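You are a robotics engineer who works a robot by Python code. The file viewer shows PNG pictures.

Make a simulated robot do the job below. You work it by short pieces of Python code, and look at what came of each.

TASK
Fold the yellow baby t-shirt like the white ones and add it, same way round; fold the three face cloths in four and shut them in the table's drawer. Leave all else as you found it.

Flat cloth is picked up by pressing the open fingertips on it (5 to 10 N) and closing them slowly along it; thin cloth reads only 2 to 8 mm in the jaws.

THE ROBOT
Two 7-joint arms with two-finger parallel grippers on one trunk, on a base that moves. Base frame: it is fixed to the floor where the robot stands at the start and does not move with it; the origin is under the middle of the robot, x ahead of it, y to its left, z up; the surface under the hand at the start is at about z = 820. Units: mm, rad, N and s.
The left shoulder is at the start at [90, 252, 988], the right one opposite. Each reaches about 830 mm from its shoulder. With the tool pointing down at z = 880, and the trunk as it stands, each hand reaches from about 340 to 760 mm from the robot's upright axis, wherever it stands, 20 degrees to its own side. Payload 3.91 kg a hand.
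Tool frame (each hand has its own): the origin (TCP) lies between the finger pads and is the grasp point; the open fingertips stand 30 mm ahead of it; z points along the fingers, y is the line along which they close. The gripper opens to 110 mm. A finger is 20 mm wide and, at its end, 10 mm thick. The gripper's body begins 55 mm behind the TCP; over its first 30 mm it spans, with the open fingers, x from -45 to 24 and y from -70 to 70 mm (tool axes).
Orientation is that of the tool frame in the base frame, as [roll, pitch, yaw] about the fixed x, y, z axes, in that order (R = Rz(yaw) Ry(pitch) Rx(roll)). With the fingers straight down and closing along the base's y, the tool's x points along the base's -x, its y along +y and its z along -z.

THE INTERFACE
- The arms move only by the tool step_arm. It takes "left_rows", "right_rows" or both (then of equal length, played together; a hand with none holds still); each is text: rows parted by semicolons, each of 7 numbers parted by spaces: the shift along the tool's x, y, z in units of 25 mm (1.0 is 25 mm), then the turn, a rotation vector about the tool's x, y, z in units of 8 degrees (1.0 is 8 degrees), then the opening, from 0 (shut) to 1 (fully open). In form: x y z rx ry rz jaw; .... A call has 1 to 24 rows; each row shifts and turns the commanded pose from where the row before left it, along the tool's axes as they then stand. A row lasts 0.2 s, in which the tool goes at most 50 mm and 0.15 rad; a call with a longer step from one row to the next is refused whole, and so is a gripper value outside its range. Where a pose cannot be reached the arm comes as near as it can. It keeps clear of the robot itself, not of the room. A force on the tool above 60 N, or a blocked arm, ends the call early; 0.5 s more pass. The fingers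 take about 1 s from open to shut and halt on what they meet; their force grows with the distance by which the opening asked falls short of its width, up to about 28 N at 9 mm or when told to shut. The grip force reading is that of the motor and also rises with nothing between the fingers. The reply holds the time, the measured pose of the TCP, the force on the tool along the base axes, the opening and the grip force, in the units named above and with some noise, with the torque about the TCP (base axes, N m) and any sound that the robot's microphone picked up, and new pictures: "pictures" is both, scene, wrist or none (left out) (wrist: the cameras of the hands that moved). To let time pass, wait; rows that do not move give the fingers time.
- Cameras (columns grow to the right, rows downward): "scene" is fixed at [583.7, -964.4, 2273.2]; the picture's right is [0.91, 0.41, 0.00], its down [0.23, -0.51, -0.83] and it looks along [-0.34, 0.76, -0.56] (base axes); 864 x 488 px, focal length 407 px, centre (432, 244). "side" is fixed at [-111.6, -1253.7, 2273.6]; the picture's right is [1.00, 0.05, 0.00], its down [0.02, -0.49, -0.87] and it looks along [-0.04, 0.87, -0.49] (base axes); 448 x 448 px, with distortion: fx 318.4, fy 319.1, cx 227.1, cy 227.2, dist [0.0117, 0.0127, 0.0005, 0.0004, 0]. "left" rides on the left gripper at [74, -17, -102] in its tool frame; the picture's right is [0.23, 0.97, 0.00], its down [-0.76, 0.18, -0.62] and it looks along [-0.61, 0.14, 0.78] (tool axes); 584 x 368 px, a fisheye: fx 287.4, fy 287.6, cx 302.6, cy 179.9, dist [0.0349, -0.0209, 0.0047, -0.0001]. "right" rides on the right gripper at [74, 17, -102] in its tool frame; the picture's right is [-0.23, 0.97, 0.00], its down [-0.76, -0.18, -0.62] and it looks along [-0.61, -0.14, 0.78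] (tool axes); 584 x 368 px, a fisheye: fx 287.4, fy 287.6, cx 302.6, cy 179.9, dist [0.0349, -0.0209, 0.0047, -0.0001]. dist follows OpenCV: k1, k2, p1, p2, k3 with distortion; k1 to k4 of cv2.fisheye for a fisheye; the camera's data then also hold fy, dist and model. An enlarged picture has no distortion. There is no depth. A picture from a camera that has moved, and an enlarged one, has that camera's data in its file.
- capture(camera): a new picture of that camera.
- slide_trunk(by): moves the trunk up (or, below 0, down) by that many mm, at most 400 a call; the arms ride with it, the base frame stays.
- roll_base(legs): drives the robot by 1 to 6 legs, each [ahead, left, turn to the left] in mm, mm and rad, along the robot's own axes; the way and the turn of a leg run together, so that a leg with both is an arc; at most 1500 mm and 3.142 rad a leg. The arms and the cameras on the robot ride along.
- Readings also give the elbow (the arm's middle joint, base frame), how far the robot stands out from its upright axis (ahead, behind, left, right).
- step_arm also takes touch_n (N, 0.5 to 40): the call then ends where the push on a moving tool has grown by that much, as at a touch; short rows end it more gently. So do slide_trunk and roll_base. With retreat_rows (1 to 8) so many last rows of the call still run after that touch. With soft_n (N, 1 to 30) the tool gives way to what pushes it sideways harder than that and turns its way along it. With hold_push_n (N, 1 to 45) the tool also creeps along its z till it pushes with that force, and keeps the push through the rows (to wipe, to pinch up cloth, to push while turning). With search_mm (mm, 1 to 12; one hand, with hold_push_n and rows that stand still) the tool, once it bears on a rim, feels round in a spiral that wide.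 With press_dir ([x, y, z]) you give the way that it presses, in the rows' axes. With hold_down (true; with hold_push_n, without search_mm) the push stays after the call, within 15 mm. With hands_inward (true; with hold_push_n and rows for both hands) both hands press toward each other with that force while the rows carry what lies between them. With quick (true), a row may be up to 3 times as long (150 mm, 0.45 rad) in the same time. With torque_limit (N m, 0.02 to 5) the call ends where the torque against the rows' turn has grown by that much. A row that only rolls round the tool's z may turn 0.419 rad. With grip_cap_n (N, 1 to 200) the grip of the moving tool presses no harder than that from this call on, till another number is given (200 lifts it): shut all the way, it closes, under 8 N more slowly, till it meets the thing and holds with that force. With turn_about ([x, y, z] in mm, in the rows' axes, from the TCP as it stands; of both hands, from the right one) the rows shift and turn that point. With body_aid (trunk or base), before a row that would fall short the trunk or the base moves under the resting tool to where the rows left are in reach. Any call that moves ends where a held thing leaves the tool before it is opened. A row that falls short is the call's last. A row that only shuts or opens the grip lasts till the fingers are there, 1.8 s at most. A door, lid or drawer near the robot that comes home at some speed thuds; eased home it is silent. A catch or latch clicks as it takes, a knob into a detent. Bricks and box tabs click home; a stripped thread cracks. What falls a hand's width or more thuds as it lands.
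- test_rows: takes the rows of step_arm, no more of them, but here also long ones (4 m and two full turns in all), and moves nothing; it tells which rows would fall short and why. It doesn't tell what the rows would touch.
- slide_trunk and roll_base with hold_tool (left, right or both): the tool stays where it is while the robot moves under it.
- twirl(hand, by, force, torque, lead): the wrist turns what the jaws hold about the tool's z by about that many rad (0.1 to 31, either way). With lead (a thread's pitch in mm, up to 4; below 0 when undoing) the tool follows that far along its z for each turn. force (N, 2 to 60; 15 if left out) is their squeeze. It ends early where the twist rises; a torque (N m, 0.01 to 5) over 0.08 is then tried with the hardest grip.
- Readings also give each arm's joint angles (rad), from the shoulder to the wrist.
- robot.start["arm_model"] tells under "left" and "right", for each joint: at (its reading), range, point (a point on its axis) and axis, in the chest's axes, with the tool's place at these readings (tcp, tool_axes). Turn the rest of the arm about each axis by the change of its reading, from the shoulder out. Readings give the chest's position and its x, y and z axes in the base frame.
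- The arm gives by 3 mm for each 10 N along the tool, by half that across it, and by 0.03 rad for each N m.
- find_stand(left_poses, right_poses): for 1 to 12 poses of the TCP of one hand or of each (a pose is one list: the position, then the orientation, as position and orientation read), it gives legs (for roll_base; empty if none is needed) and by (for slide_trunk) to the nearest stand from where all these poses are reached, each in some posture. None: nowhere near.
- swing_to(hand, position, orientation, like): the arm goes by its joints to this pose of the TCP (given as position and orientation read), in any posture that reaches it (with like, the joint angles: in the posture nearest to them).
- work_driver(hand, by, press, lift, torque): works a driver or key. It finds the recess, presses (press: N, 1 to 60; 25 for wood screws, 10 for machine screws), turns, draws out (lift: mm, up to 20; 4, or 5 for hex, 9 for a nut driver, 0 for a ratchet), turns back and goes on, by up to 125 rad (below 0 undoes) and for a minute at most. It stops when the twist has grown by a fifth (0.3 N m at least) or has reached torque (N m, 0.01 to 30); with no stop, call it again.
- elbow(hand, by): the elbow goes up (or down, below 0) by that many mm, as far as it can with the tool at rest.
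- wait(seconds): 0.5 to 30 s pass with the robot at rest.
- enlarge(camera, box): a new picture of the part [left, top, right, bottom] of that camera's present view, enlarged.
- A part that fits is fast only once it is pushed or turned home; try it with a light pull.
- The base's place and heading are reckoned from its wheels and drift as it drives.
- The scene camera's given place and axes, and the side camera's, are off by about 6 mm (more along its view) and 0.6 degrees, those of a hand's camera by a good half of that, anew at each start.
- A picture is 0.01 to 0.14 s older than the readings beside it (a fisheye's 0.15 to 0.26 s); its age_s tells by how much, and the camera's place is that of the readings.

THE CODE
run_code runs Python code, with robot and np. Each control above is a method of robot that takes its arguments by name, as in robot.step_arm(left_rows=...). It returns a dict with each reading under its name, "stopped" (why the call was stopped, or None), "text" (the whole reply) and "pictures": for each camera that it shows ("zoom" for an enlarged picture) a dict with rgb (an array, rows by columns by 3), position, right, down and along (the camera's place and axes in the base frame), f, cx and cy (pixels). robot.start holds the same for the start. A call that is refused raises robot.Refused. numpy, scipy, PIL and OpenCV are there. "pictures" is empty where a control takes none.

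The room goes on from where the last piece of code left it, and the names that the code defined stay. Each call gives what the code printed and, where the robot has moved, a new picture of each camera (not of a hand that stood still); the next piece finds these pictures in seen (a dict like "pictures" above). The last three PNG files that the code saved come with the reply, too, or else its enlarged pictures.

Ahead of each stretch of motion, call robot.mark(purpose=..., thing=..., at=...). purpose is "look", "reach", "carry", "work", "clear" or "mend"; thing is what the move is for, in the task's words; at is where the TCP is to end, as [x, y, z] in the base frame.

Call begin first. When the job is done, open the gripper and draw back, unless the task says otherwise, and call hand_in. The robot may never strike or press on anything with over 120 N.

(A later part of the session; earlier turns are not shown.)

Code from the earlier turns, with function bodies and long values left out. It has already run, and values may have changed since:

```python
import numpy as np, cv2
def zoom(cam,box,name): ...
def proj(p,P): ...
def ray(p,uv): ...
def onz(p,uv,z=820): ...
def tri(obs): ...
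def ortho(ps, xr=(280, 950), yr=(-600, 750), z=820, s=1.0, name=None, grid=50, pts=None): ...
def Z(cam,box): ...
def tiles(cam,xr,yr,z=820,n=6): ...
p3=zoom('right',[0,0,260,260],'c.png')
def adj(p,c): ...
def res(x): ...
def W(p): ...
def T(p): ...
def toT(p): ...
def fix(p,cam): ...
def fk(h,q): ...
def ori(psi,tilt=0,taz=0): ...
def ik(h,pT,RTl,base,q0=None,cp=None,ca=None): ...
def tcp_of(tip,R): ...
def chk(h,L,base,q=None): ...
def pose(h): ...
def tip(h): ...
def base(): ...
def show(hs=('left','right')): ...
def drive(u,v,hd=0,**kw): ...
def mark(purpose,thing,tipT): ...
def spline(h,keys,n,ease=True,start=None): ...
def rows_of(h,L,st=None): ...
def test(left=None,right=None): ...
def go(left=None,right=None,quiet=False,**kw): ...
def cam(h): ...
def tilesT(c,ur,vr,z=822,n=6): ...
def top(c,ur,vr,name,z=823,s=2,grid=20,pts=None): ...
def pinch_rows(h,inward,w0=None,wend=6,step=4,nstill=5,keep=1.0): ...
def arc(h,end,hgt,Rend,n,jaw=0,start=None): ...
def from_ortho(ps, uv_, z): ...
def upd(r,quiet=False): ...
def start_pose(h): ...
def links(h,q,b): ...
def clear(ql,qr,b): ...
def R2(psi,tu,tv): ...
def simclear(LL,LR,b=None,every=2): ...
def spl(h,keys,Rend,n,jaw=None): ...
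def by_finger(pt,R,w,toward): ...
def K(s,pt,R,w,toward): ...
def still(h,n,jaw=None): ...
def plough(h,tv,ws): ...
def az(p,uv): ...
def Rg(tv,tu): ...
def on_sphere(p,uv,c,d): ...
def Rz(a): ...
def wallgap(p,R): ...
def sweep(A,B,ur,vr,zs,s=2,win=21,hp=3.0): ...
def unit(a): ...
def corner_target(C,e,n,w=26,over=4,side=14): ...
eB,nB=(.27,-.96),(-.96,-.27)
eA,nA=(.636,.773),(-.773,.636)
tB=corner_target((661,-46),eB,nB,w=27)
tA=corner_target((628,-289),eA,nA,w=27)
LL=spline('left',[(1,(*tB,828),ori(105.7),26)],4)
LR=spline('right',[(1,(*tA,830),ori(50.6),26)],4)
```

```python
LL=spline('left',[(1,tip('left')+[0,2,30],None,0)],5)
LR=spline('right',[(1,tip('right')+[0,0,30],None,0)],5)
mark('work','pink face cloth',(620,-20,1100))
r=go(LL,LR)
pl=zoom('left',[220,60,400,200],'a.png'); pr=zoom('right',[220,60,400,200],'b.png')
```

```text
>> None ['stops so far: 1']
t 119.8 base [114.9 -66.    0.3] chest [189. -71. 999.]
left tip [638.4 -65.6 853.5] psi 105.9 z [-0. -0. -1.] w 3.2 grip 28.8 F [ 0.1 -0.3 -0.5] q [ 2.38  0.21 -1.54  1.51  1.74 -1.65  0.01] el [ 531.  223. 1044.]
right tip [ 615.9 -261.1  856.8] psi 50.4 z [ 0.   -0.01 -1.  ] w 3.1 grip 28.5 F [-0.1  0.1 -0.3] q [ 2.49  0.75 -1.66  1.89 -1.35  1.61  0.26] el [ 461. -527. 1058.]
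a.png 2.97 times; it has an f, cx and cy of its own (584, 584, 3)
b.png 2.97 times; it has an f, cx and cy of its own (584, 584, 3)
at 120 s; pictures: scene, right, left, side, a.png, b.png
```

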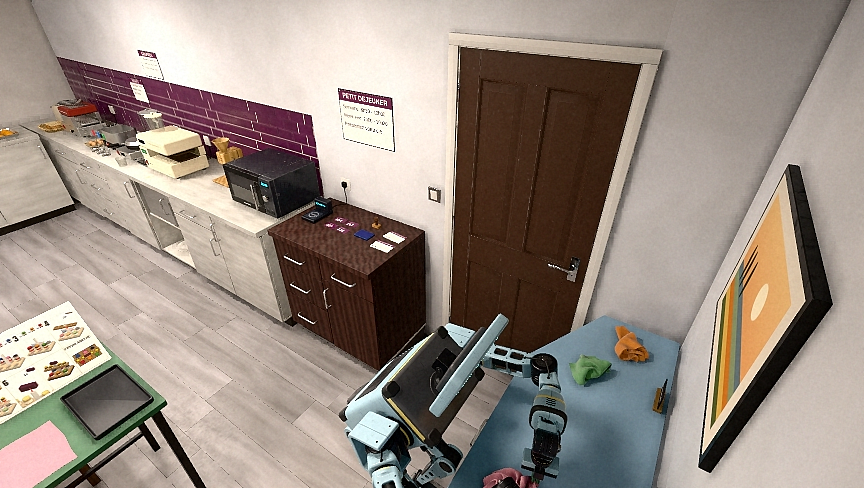

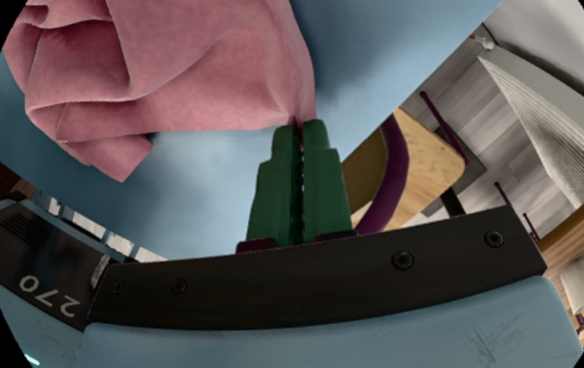

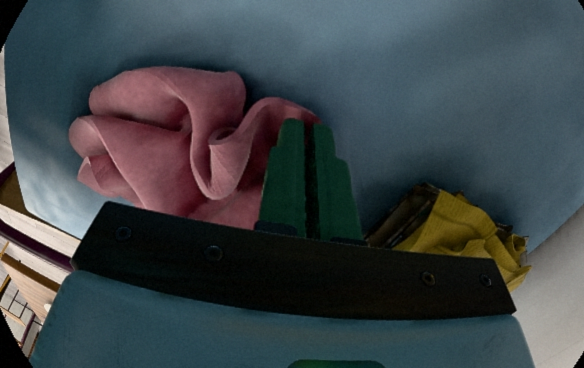

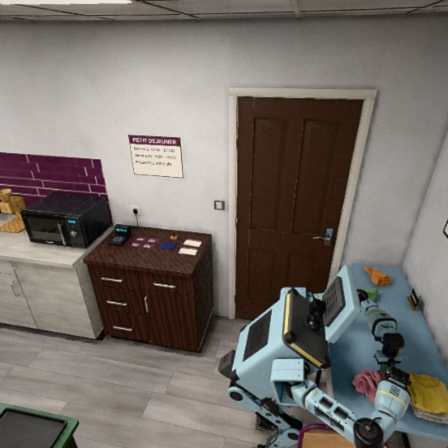

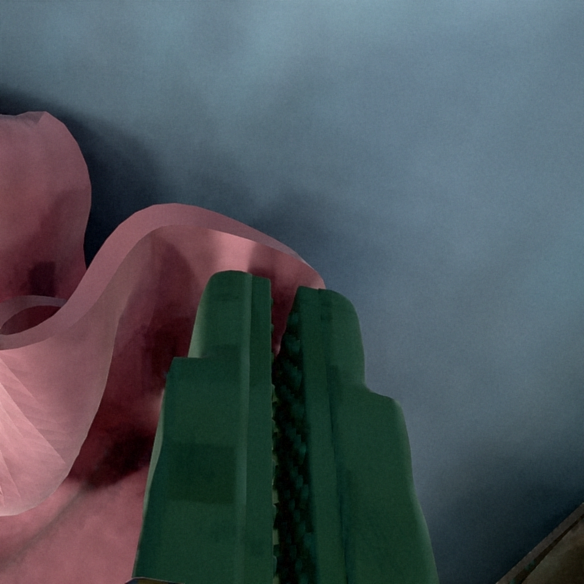

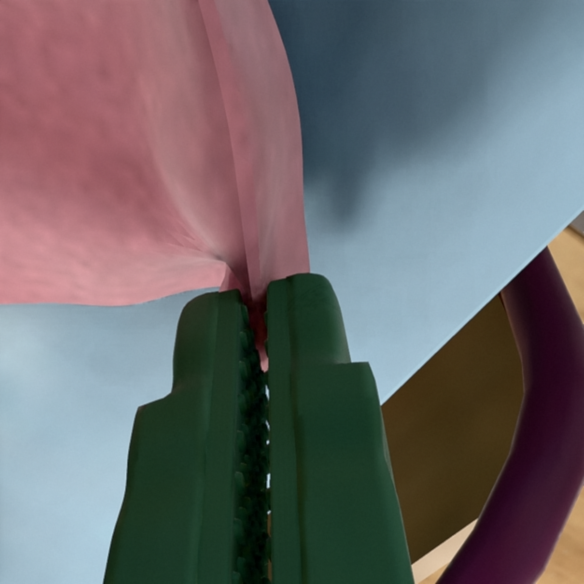

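```python
LL=spl('left',[(.5,(615,-35,985),None,0),(1,(590,-22,1105),None,0)],ori(90,15,0),16)
LR=spl('right',[(.5,(605,-250,988),None,0),(1,(590,-246,1108),None,0)],ori(90,15,0),16)
test(LL,LR)
r=go(LL,LR)
pl=zoom('left',[150,0,450,230],'a.png'); pr=zoom('right',[150,0,450,230],'b.png')
p=zoom('side',[335,320,435,420],'c.png')
```

```text
left 16 rows, max step [20.314  0.03 ]
right 16 rows, max step [19.724  0.057]
every row is in reach
>> None ['stops so far: 1']
t 123.5 base [114.9 -66.    0.3] chest [ 189.  -71. 1000.]
left tip [ 590.1  -23.  1105.2] psi 89.9 z [ 0.26  0.   -0.97] w 3.2 grip 28.0 F [-0.2 -0.2 -0.7] q [ 2.8   0.27 -1.3   1.5   1.89 -1.94 -0.25] el [ 472.  244. 1178.]
right tip [ 592.5 -245.5 1107.3] psi 89.8 z [ 0.25 -0.   -0.97] w 2.9 grip 27.7 F [-0.6 -0.3 -0.3] q [ 2.84  0.62 -1.36  1.66 -1.19  1.96 -0.41] el [ 435. -491. 1164.]
a.png 1.53 times; it has an f, cx and cy of its own (584, 584, 3)
b.png 1.53 times; it has an f, cx and cy of its own (584, 584, 3)
c.png 4.53 times; it has an f, cx and cy of its own (448, 448, 3)
at 126 s; pictures: scene, right, left, side, a.png, b.png, c.png
```

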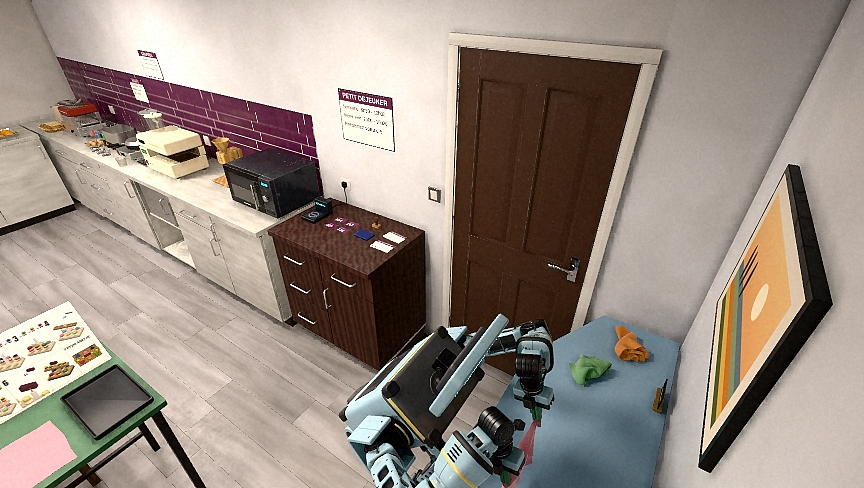

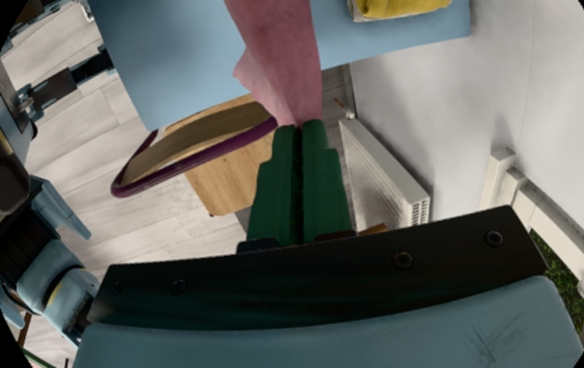

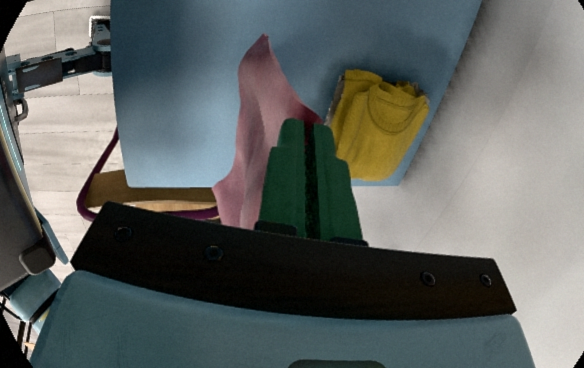

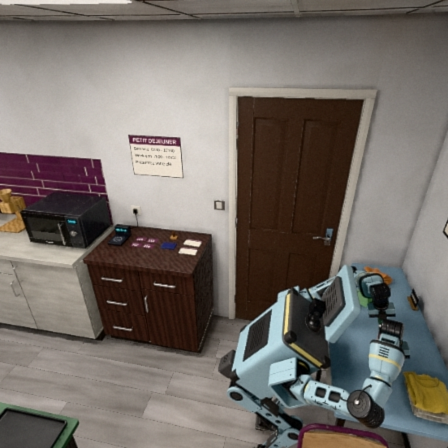

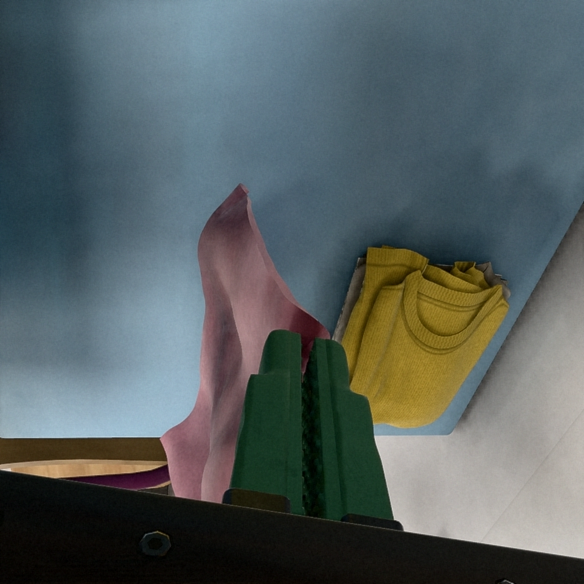

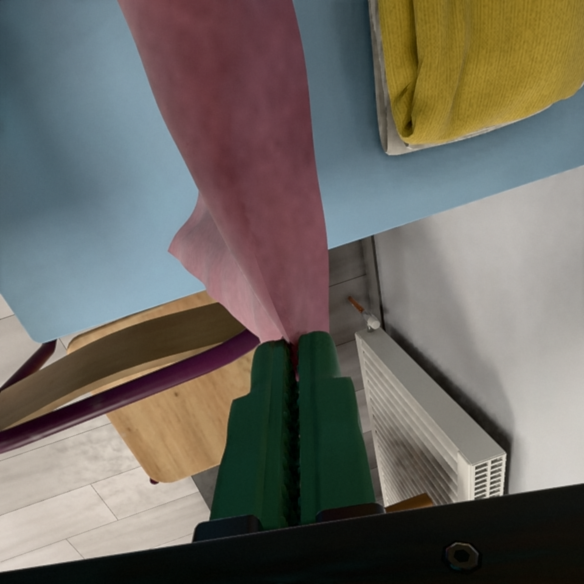

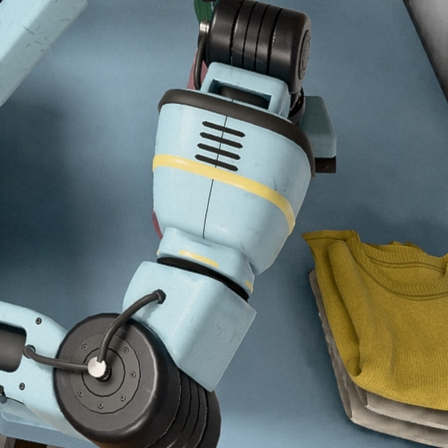

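```python
zl,zr=toT(pl),toT(pr)
X,res_=tri([(zl,(161,437)),(zr,(169,250))]); print(X,res_,np.linalg.norm(X-tip('right')))
for d in(235,250): print(on_sphere(zl,(241,184),tip('left'),d))
p=zoom('scene',[480,400,580,488],'a.png')
p=zoom('right',[200,0,400,100],'b.png')
```

```text
[ 553.5250935  -244.29752716  898.59953157] [5.540529585612646, 5.54052958561253] 212.35764052553296
[607.3267766  -19.60687531 870.85676162]
[610.10692877 -22.47519866 856.00309089]
a.png 5.55 times; it has an f, cx and cy of its own (488, 864, 3)
b.png 2.45 times; it has an f, cx and cy of its own (584, 584, 3)
at 126 s; pictures: a.png, b.png
```

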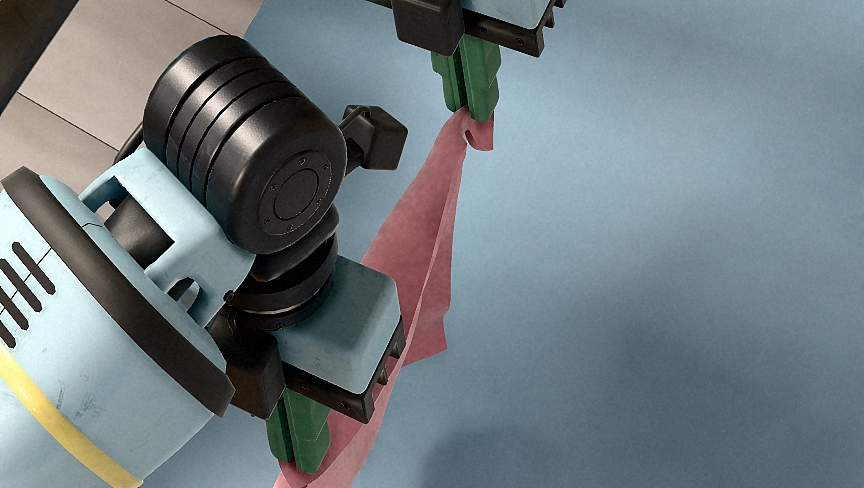

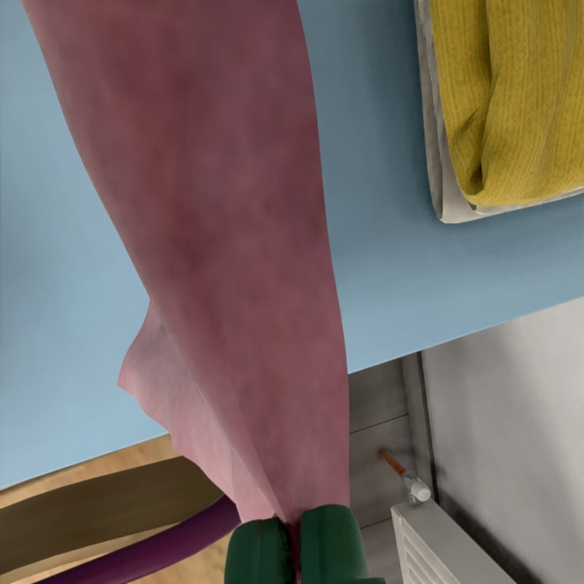

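```python
LL=spline('left',[(.3,(492,-19,1068),ori(90,5,0),0),(.45,(528,-18,1040),ori(90,2,0),0),(1,(700,-18,912),ori(90,0,0),0)],22)
LR=spline('right',[(.3,(492,-248,1071),ori(90,5,0),0),(.45,(528,-249,1043),ori(90,2,0),0),(1,(700,-249,915),ori(90,0,0),0)],22)
test(LL,LR)
```

```text
left 22 rows, max step [21.25   0.029]
right 22 rows, max step [21.265  0.028]
every row is in reach
at 126 s; pictures: scene, side
```

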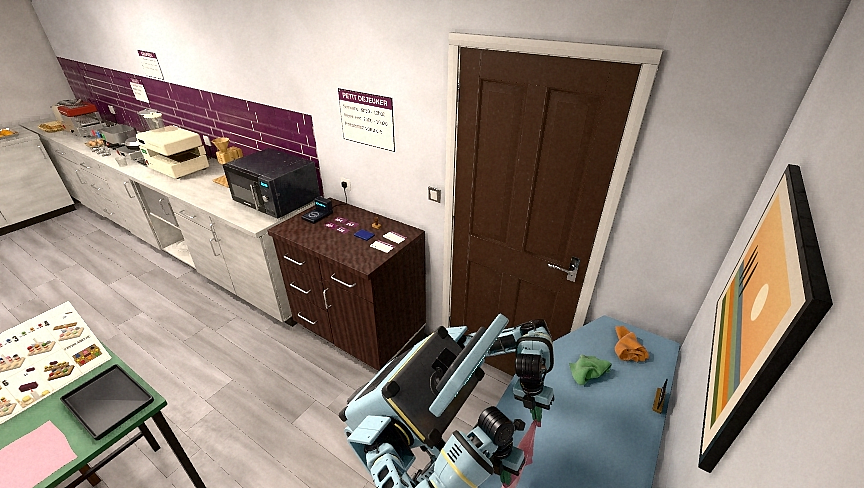

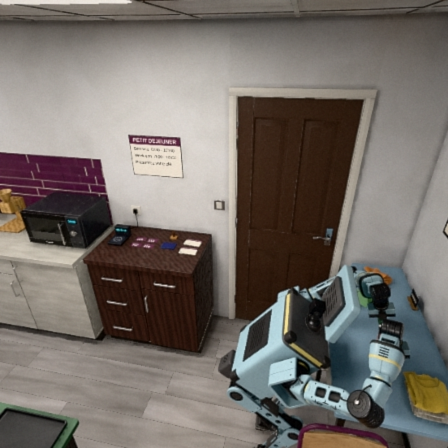

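```python
r=go(LL,LR)
pl=top('left',(420,760),(-310,40),'a.png',s=2.3,z=825); pr=top('right',(420,760),(-310,40),'b.png',s=2.3,z=825)
p=zoom('side',[335,340,425,430],'c.png')
```

```text
>> None ['stops so far: 1']
t 130.4 base [114.9 -66.    0.3] chest [ 189.  -71. 1000.]
left tip [701.5 -18.5 911.5] psi 89.8 z [ 0. -0. -1.] w 3.2 grip 27.8 F [-0.2 -0.5 -0.2] q [ 2.43  0.22 -1.48  1.25  1.74 -1.77 -0.52] el [ 526.  227. 1064.]
right tip [ 700.5 -248.2  915.1] psi 90.4 z [-0. -0. -1.] w 2.9 grip 28.1 F [-0.4  0.7 -0.1] q [ 2.48  0.55 -1.54  1.44 -1.36  1.77 -0.66] el [ 495. -468. 1069.]
c.png 5.03 times; it has an f, cx and cy of its own (448, 448, 3)
at 131 s; pictures: scene, right, left, side, a.png, b.png, c.png
```

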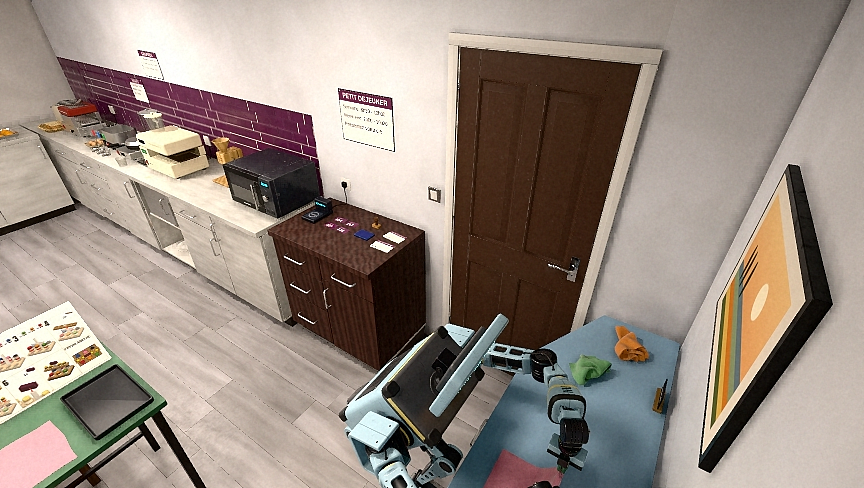

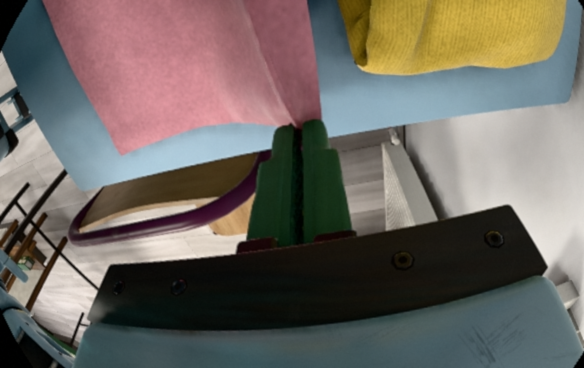

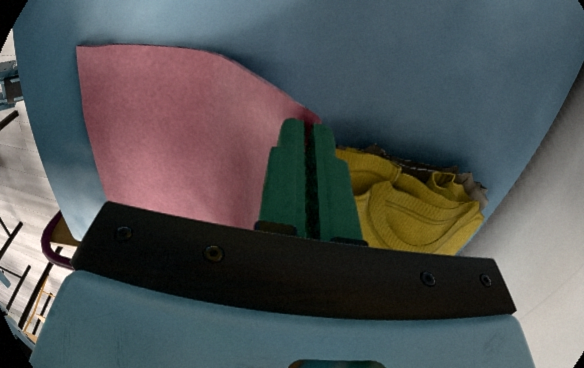

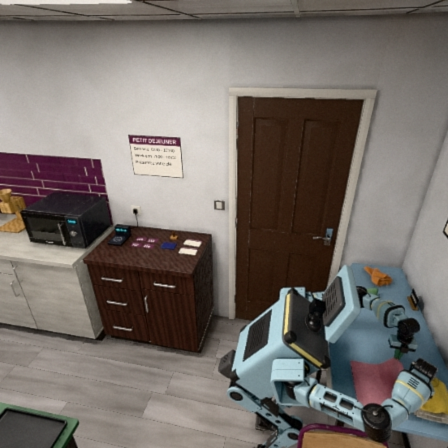

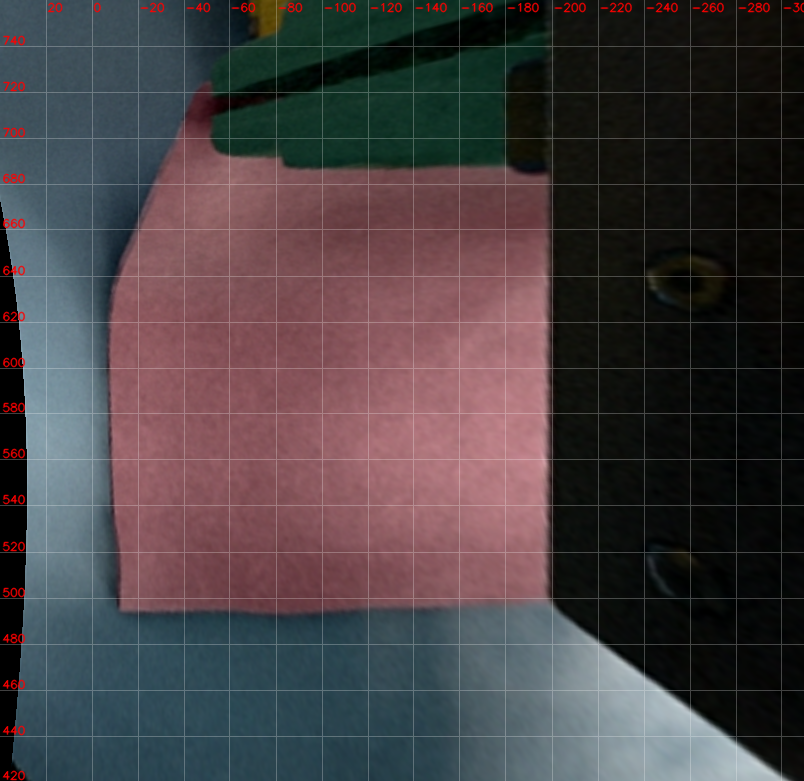

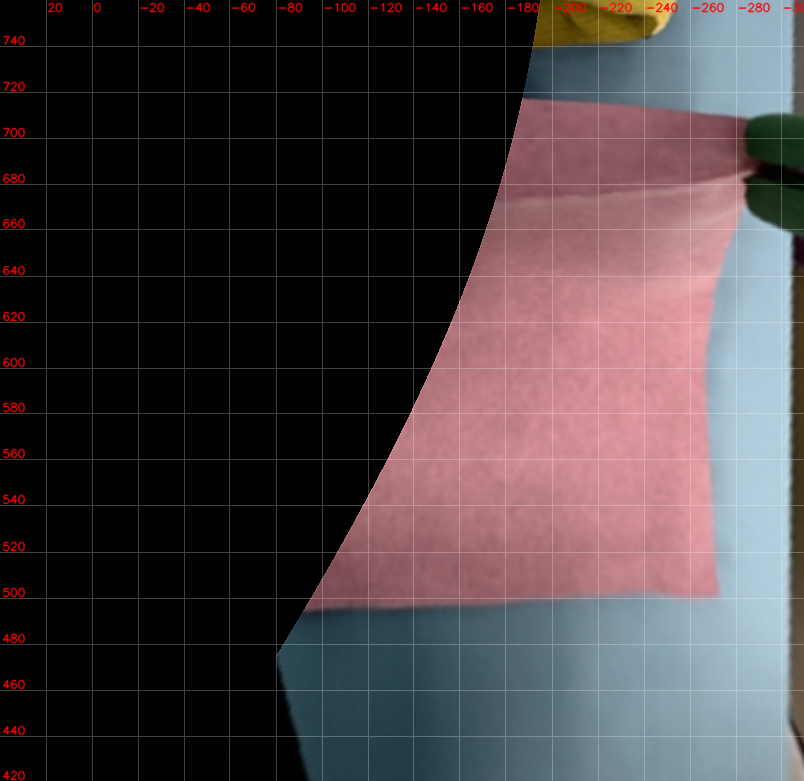

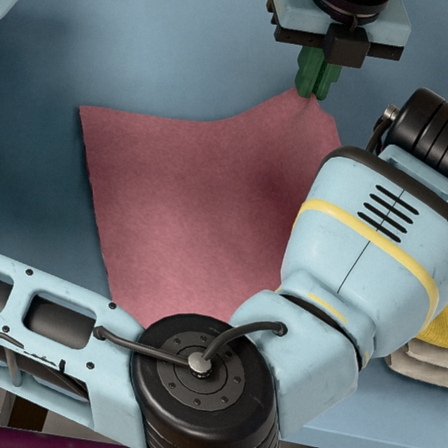

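```python
LL=spl('left',[(.3,(640,-21,922),None,0),(.7,(556,-25,888),None,0),(1,(519,-26,840),None,0)],ori(90,30,0),16)
LR=spl('right',[(.3,(642,-251,925),None,0),(.7,(561,-256,891),None,0),(1,(525,-257,843),None,0)],ori(90,30,0),16)
test(LL,LR)
mark('work','pink face cloth',(519,-26,840))
r=go(LL,LR)
pl=top('left',(440,680),(-200,40),'a.png',s=3,z=828); pr=top('right',(440,680),(-310,-70),'b.png',s=3,z=828)
p=zoom('side',[335,350,415,430],'c.png')
```

```text
left 16 rows, max step [20.204  0.041]
right 16 rows, max step [19.626  0.041]
right hand would fall short: row 14, 15, 16 (row 14: joint 4 at its end (1 is at the shoulder); short by 11.0 mm and 0.035 rad; the last pose is in reach with the trunk moved by 150.0 mm; with body_aid the robot looks for a place from which the rows are in reach)
>> None ['right hand out of reach, approached as far as the arm can: row 14 (row 14: joint 4 at its end (1 is at the shoulder); short by 11.0 mm and 0.035 rad)', 'stops so far: 1']
t 133.8 base [114.9 -66.    0.3] chest [189. -71. 999.]
left tip [526.  -25.7 855.9] psi 89.7 z [ 0.46 -0.01 -0.89] w 3.2 grip 27.8 F [ 0.2 -0.6 -0.3] q [ 2.48  0.35 -1.56  2.33  1.39 -1.65  0.39] el [ 515.  270. 1074.]
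right tip [ 539.3 -256.3  866.8] psi 89.9 z [ 0.44 -0.   -0.9 ] w 2.9 grip 27.9 F [-1.3 -0.1 -0.3] q [ 2.52  0.9  -1.57  2.51 -1.71  1.58  0.04] el [ 427. -564. 1058.]
c.png 5.65 times; it has an f, cx and cy of its own (448, 448, 3)
at 134 s; pictures: scene, right, left, side, a.png, b.png, c.png
```

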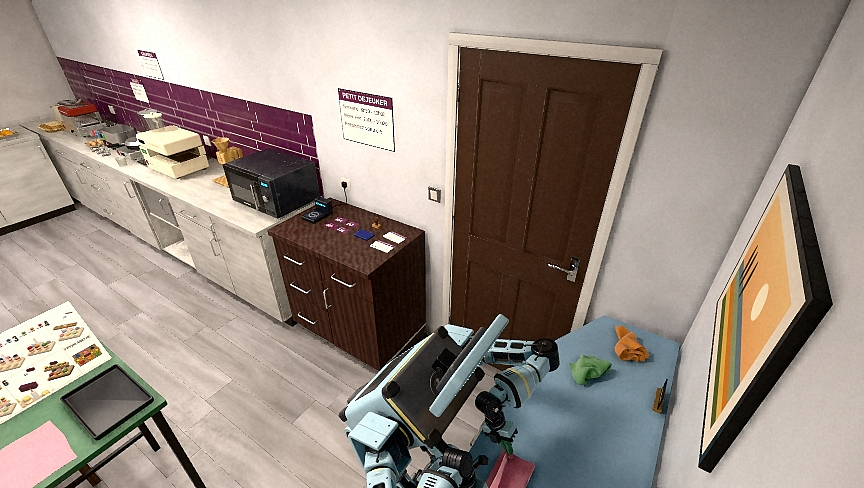

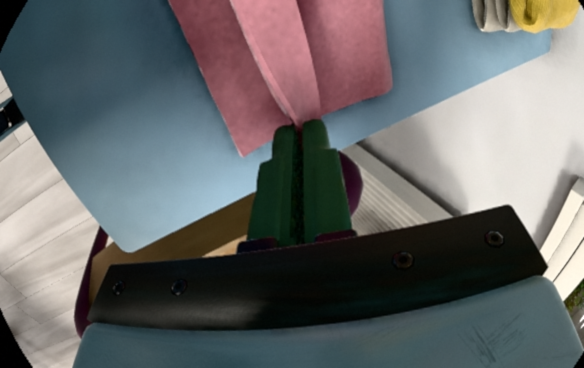

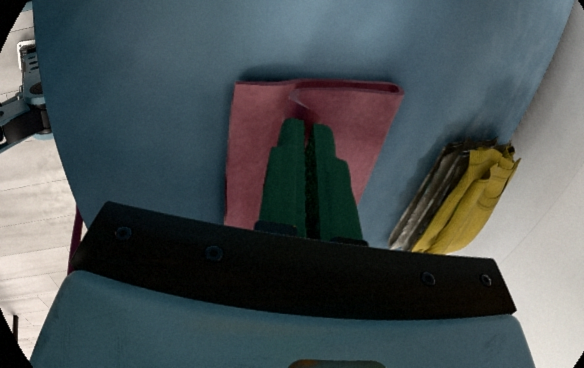

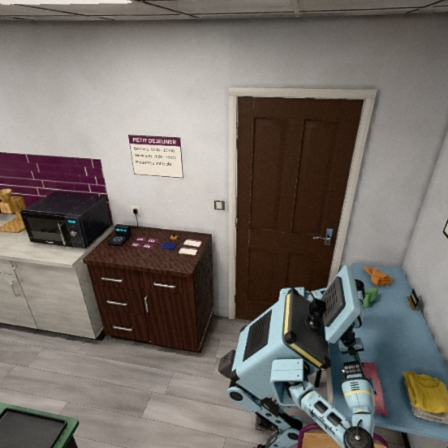

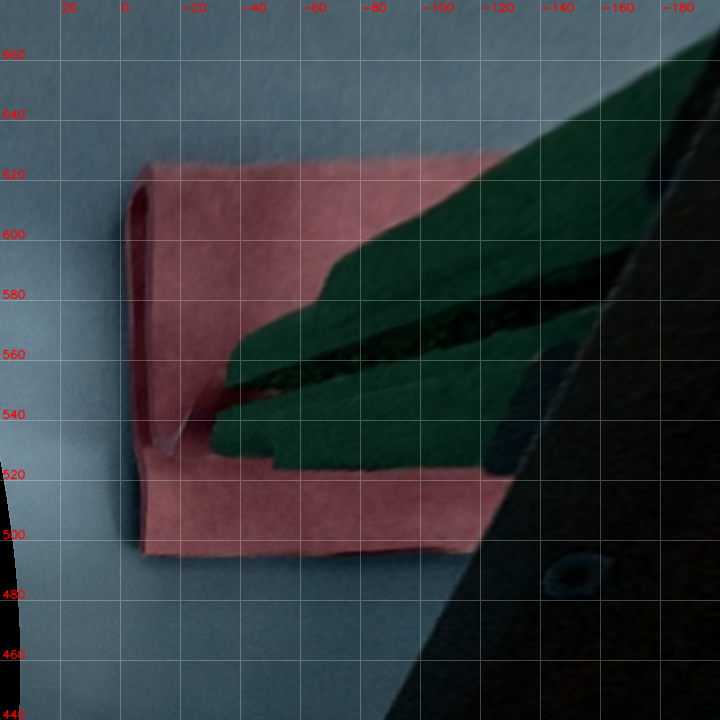

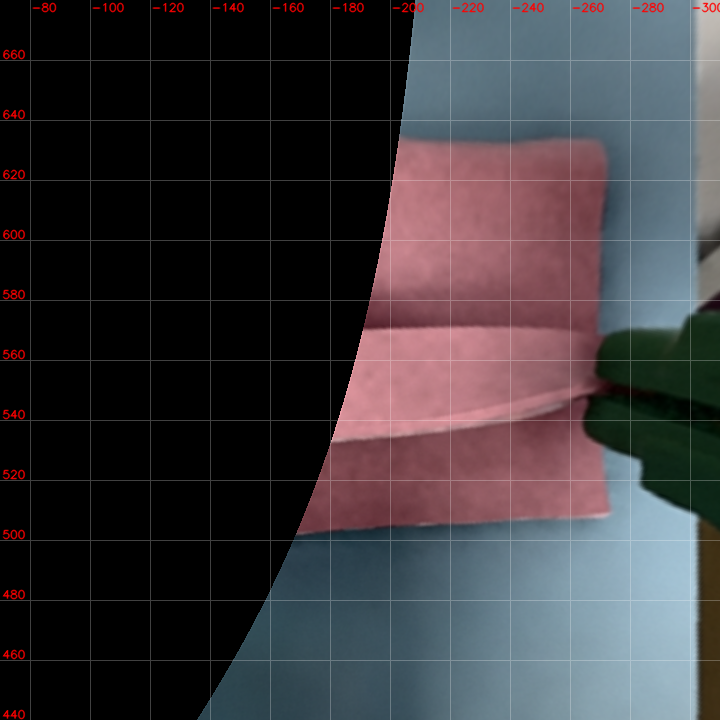

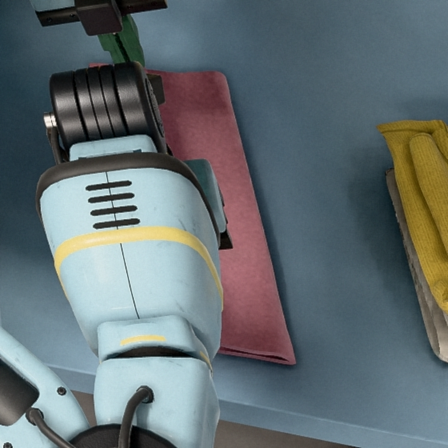

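```python
_go=go
def reach_ok(left=None,right=None):
    kw={}
    for h,L in(('left',left),('right',right)):
        if L is not None:
            if len(L)>24: L=[L[i] for i in np.unique(np.round(np.linspace(0,len(L)-1,24)).astype(int))]
            kw[h+'_rows']='; '.join(rows_of(h,L)[0])
    t=robot.test_rows(**kw)['text']
    return t.startswith('every row is in reach'),t
def go(left=None,right=None,quiet=False,**kw):
    ok,t=reach_ok(left,right)
    if not ok: raise RuntimeError(t)
    return _go(left,right,quiet,**kw)
fr=(1,0,0)
def release_stroke(h,p0,back,end,zs,psi=90,tow=fr,n=22,tilt0=None,wmax=46,rise=45):
    """p0: where to set the held point down; trailing finger goes back to 'back' and strokes to 'end' at height zs"""
    R=ori(psi); p0=np.array(p0,float); back=np.array(back,float); end=np.array(end,float); mid=p0[:2]+(back-p0[:2])*.6
    return spline(h,[(.16,p0,R if tilt0 is None else tilt0,0),K(.19,p0+[0,0,.5],R if tilt0 is None else tilt0,8,tow),K(.34,(*mid,zs+8),R,wmax*.65,tow),K(.47,(*back,zs+3),R,wmax,tow),K(.54,(*(back+(end-back)*.12),zs),R,wmax,tow),K(.85,(*end,zs-.5),R,wmax-6,tow),K(1,(*end,zs+rise),R,wmax-6,tow)],n)
LL=release_stroke('left',(520,-25,838),(566,-30),(488,-28),833,tilt0=ori(90,12,0),n=24)
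LR=release_stroke('right',(526,-256,841),(572,-253),(494,-255),836.5,tilt0=ori(90,12,0),n=24)
r=go(LL,LR)
pl=top('left',(440,680),(-200,40),'a.png',s=3,z=828); pr=top('right',(440,680),(-310,-70),'b.png',s=3,z=828)
p=zoom('side',[335,350,415,430],'c.png')
```

```text
>> None ['stops so far: 1']
t 139.1 base [114.9 -66.    0.3] chest [ 189.  -71. 1000.]
left tip [467.9 -28.2 877.6] psi 89.9 z [ 0.01  0.   -1.  ] w 40.6 grip 0.0 F [ 0.1 -0.7 -0.5] q [ 2.44  0.37 -1.42  2.17  1.88 -1.65  0.25] el [ 515.  274. 1066.]
right tip [ 473.7 -255.2  881.2] psi 90.0 z [ 0.  0. -1.] w 39.0 grip 0.0 F [-0.1  0.1  0.1] q [ 2.53  0.88 -1.49  2.37 -1.19  1.65 -0.05] el [ 429. -559. 1067.]
c.png 5.65 times; it has an f, cx and cy of its own (448, 448, 3)
at 139 s; pictures: scene, right, left, side, a.png, b.png, c.png
```

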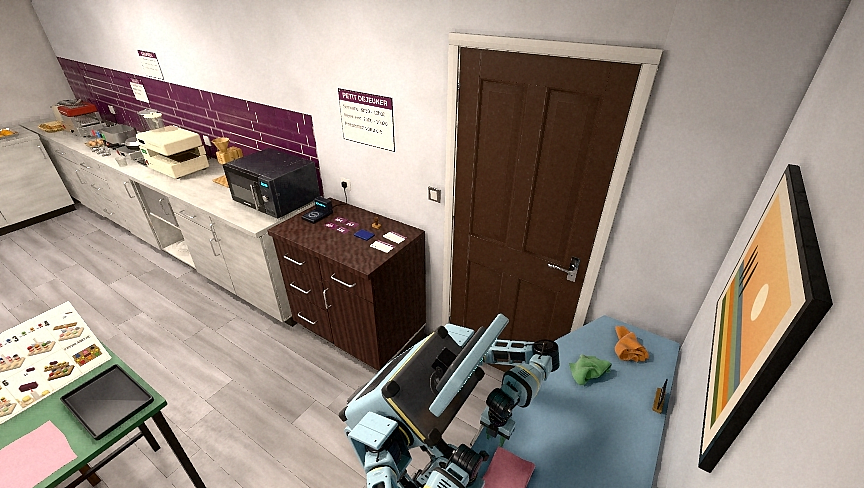

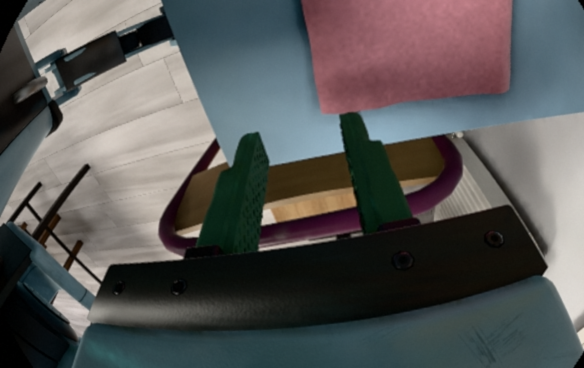

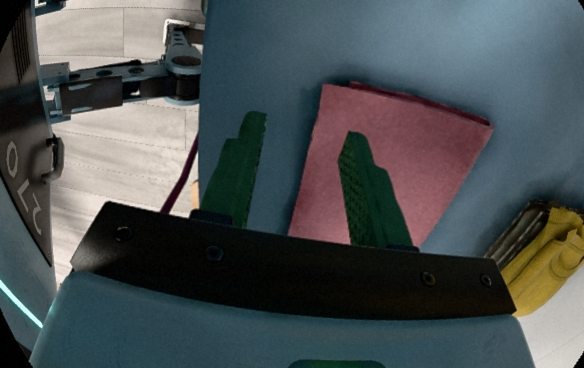

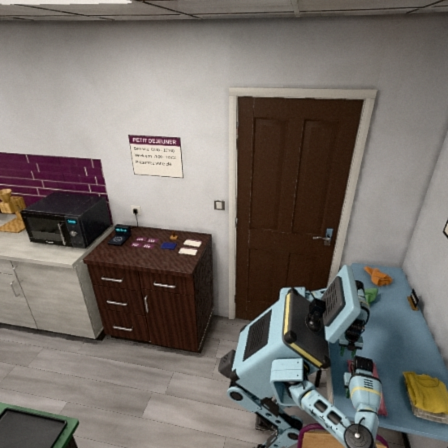

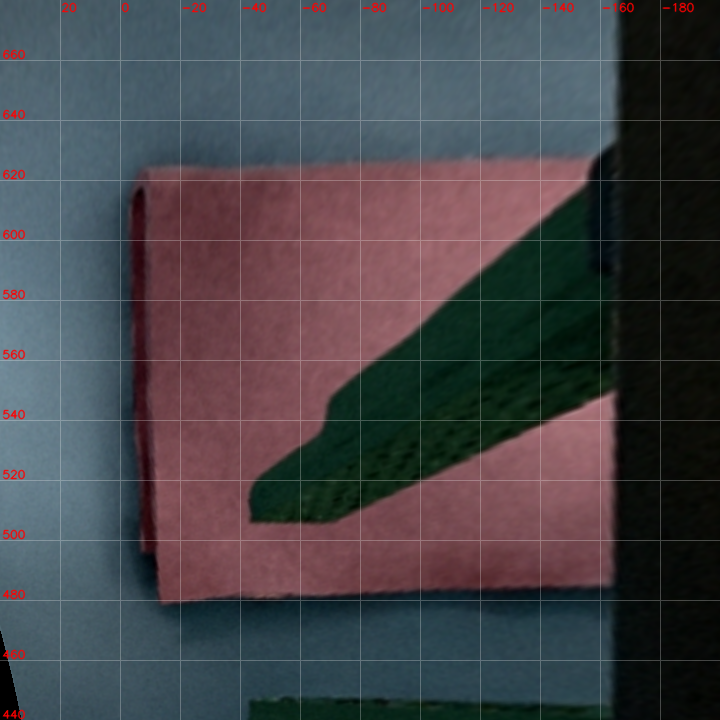

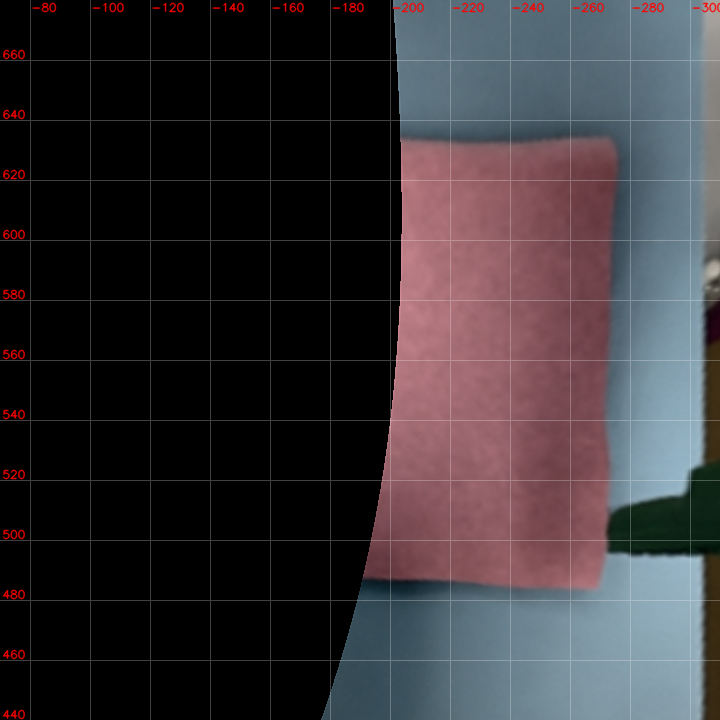

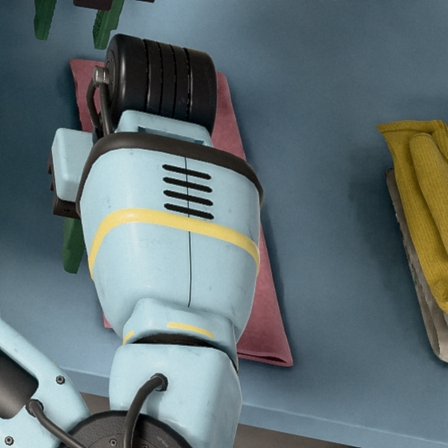

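```python
LL=spline('left',[(1,(560,190,960),ori(90),30)],14)
LR=spline('right',[(.6,(530,-250,872),ori(150),36),(1,(558,-248,852),ori(180),36)],14)
mark('reach','pink face cloth',(558,-248,828))
r=go(LL,LR)
pr=top('right',(460,660),(-320,-120),'a.png',s=3.5,z=829,grid=10)
p=top('scene',(440,900),(380,940),'b.png',s=1.8,z=826)
```

```text
Traceback (most recent call last):
  File "code74", line 5, in <module>
    r=go(LL,LR)
  File "code73", line 14, in go
    return _go(left,right,quiet,**kw)
  File "code9", line 69, in go
    mx=rows_of(h,L)[2]; assert len(L)==n and mx[0]<=50 and mx[1]<=.15,(h,mx)
                               ^^^^^^^^^^^^^^^^^^^^^^^^^^^^^^^^^^^^^^
AssertionError: ('right', [np.float64(8.041921012850235), np.float64(0.15519691599366506)])
at 139 s; pictures: scene, side
```

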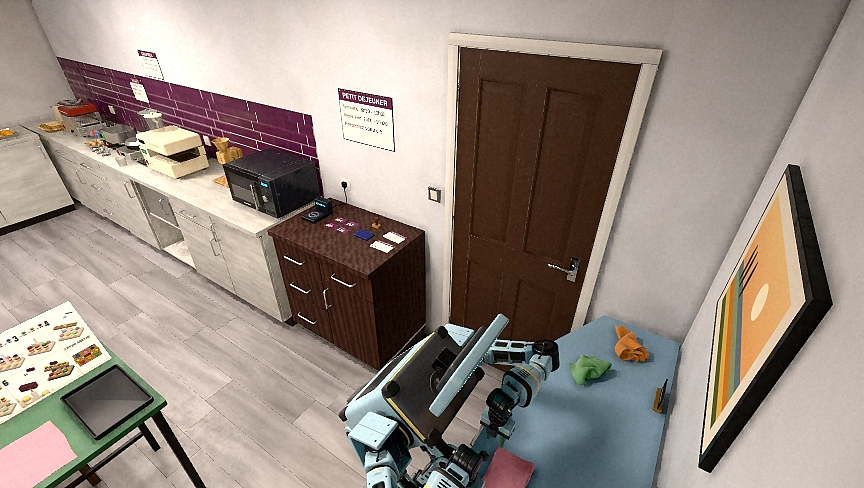

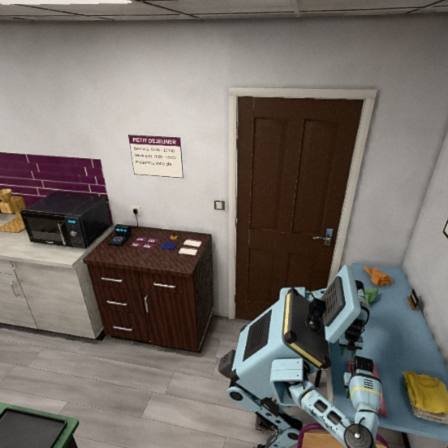

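```python
LL=spline('left',[(1,(560,190,960),ori(90),30)],16)
LR=spline('right',[(.6,(530,-250,872),ori(146),36),(1,(558,-248,852),ori(180),36)],16)
r=go(LL,LR)
pr=top('right',(460,660),(-320,-120),'a.png',s=3.5,z=829,grid=10)
p=zoom('side',[335,350,415,430],'c.png')
```

```text
>> None ['stops so far: 1']
t 142.8 base [114.9 -66.    0.3] chest [189. -71. 999.]
left tip [559.7 191.5 959.3] psi 90.4 z [-0.  0. -1.] w 31.5 grip 0.0 F [-0.1 -0.  -0.3] q [ 2.53  0.94 -1.36  1.97  1.95 -1.92 -0.45] el [ 409.  434. 1064.]
right tip [ 557.6 -248.2  852. ] psi -180.0 z [ 0.  0. -1.] w 36.0 grip 0.0 F [-0.2  0.3 -0.1] q [ 2.33  0.79 -1.44  2.11 -1.38  1.71 -1.8 ] el [ 460. -537. 1023.]
c.png 5.65 times; it has an f, cx and cy of its own (448, 448, 3)
at 143 s; pictures: scene, right, left, side, a.png, c.png
```

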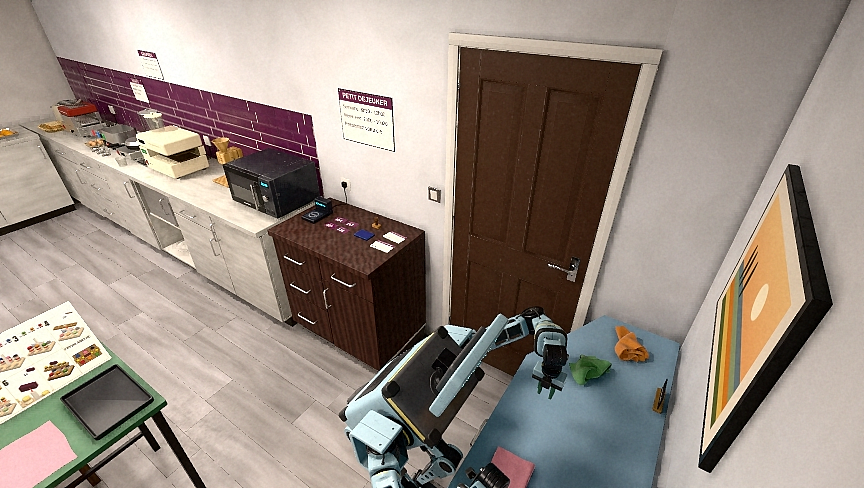

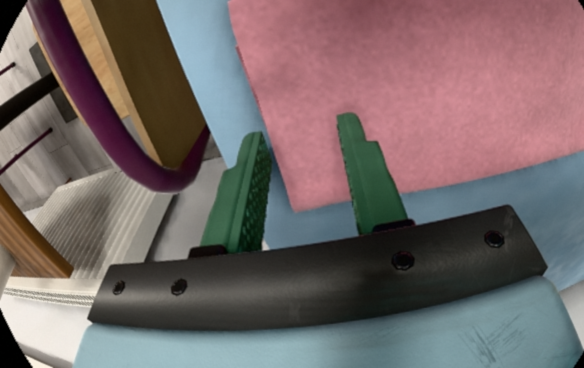

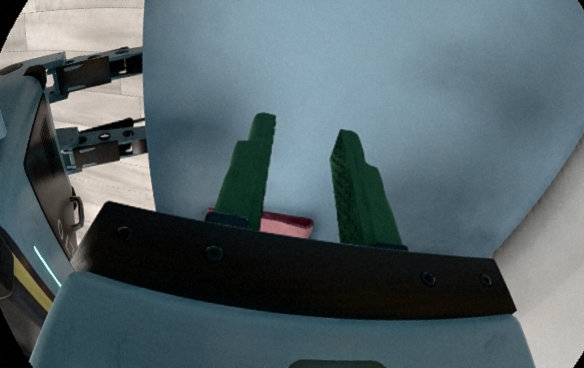

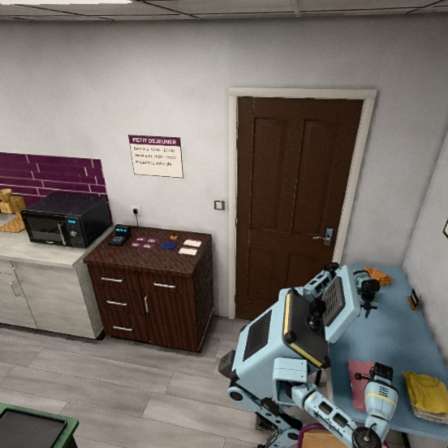

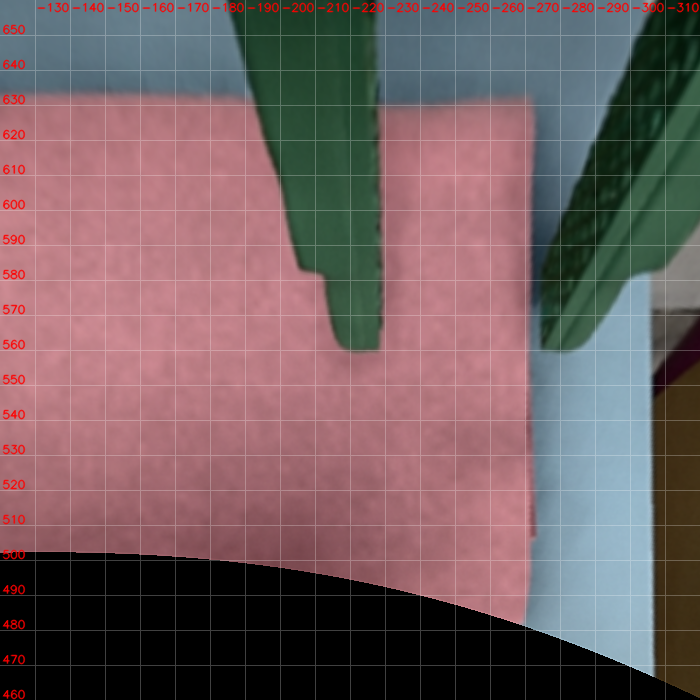

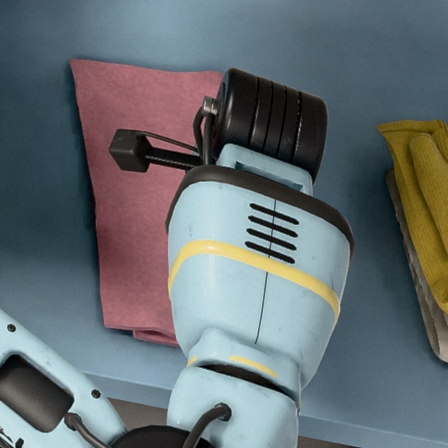

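```python
LR=spline('right',[(1,(557,-247,833),ori(180),36)],3)
r=go(None,LR,quiet=True)
r=go(None,pinch_rows('right',(0,1,0),wend=8,step=4,nstill=3),hold_push_n=8)
pr=zoom('right',[200,40,420,220],'a.png')
p=zoom('side',[345,385,395,425],'c.png')
```

```text
>> None ['stops so far: 1']
>> None ['stops so far: 1']
t 147.1 base [114.9 -66.    0.3] chest [188. -71. 999.]
left tip [558.9 190.3 959.5] psi 90.3 z [-0.  0. -1.] w 31.5 grip 0.0 F [-0.2 -0.  -0.1] q [ 2.53  0.94 -1.36  1.97  1.95 -1.92 -0.45] el [ 410.  434. 1064.]
right tip [ 557.2 -233.5  829.7] psi 179.9 z [ 0.  0. -1.] w 9.8 grip 27.9 F [-0.4 -0.6  9.2] q [ 2.31  0.75 -1.48  2.12 -1.43  1.66 -1.76] el [ 468. -528. 1016.]
a.png 2.34 times; it has an f, cx and cy of its own (584, 584, 3)
c.png 9.04 times; it has an f, cx and cy of its own (448, 448, 3)
at 147 s; pictures: scene, right, side, a.png, c.png
```

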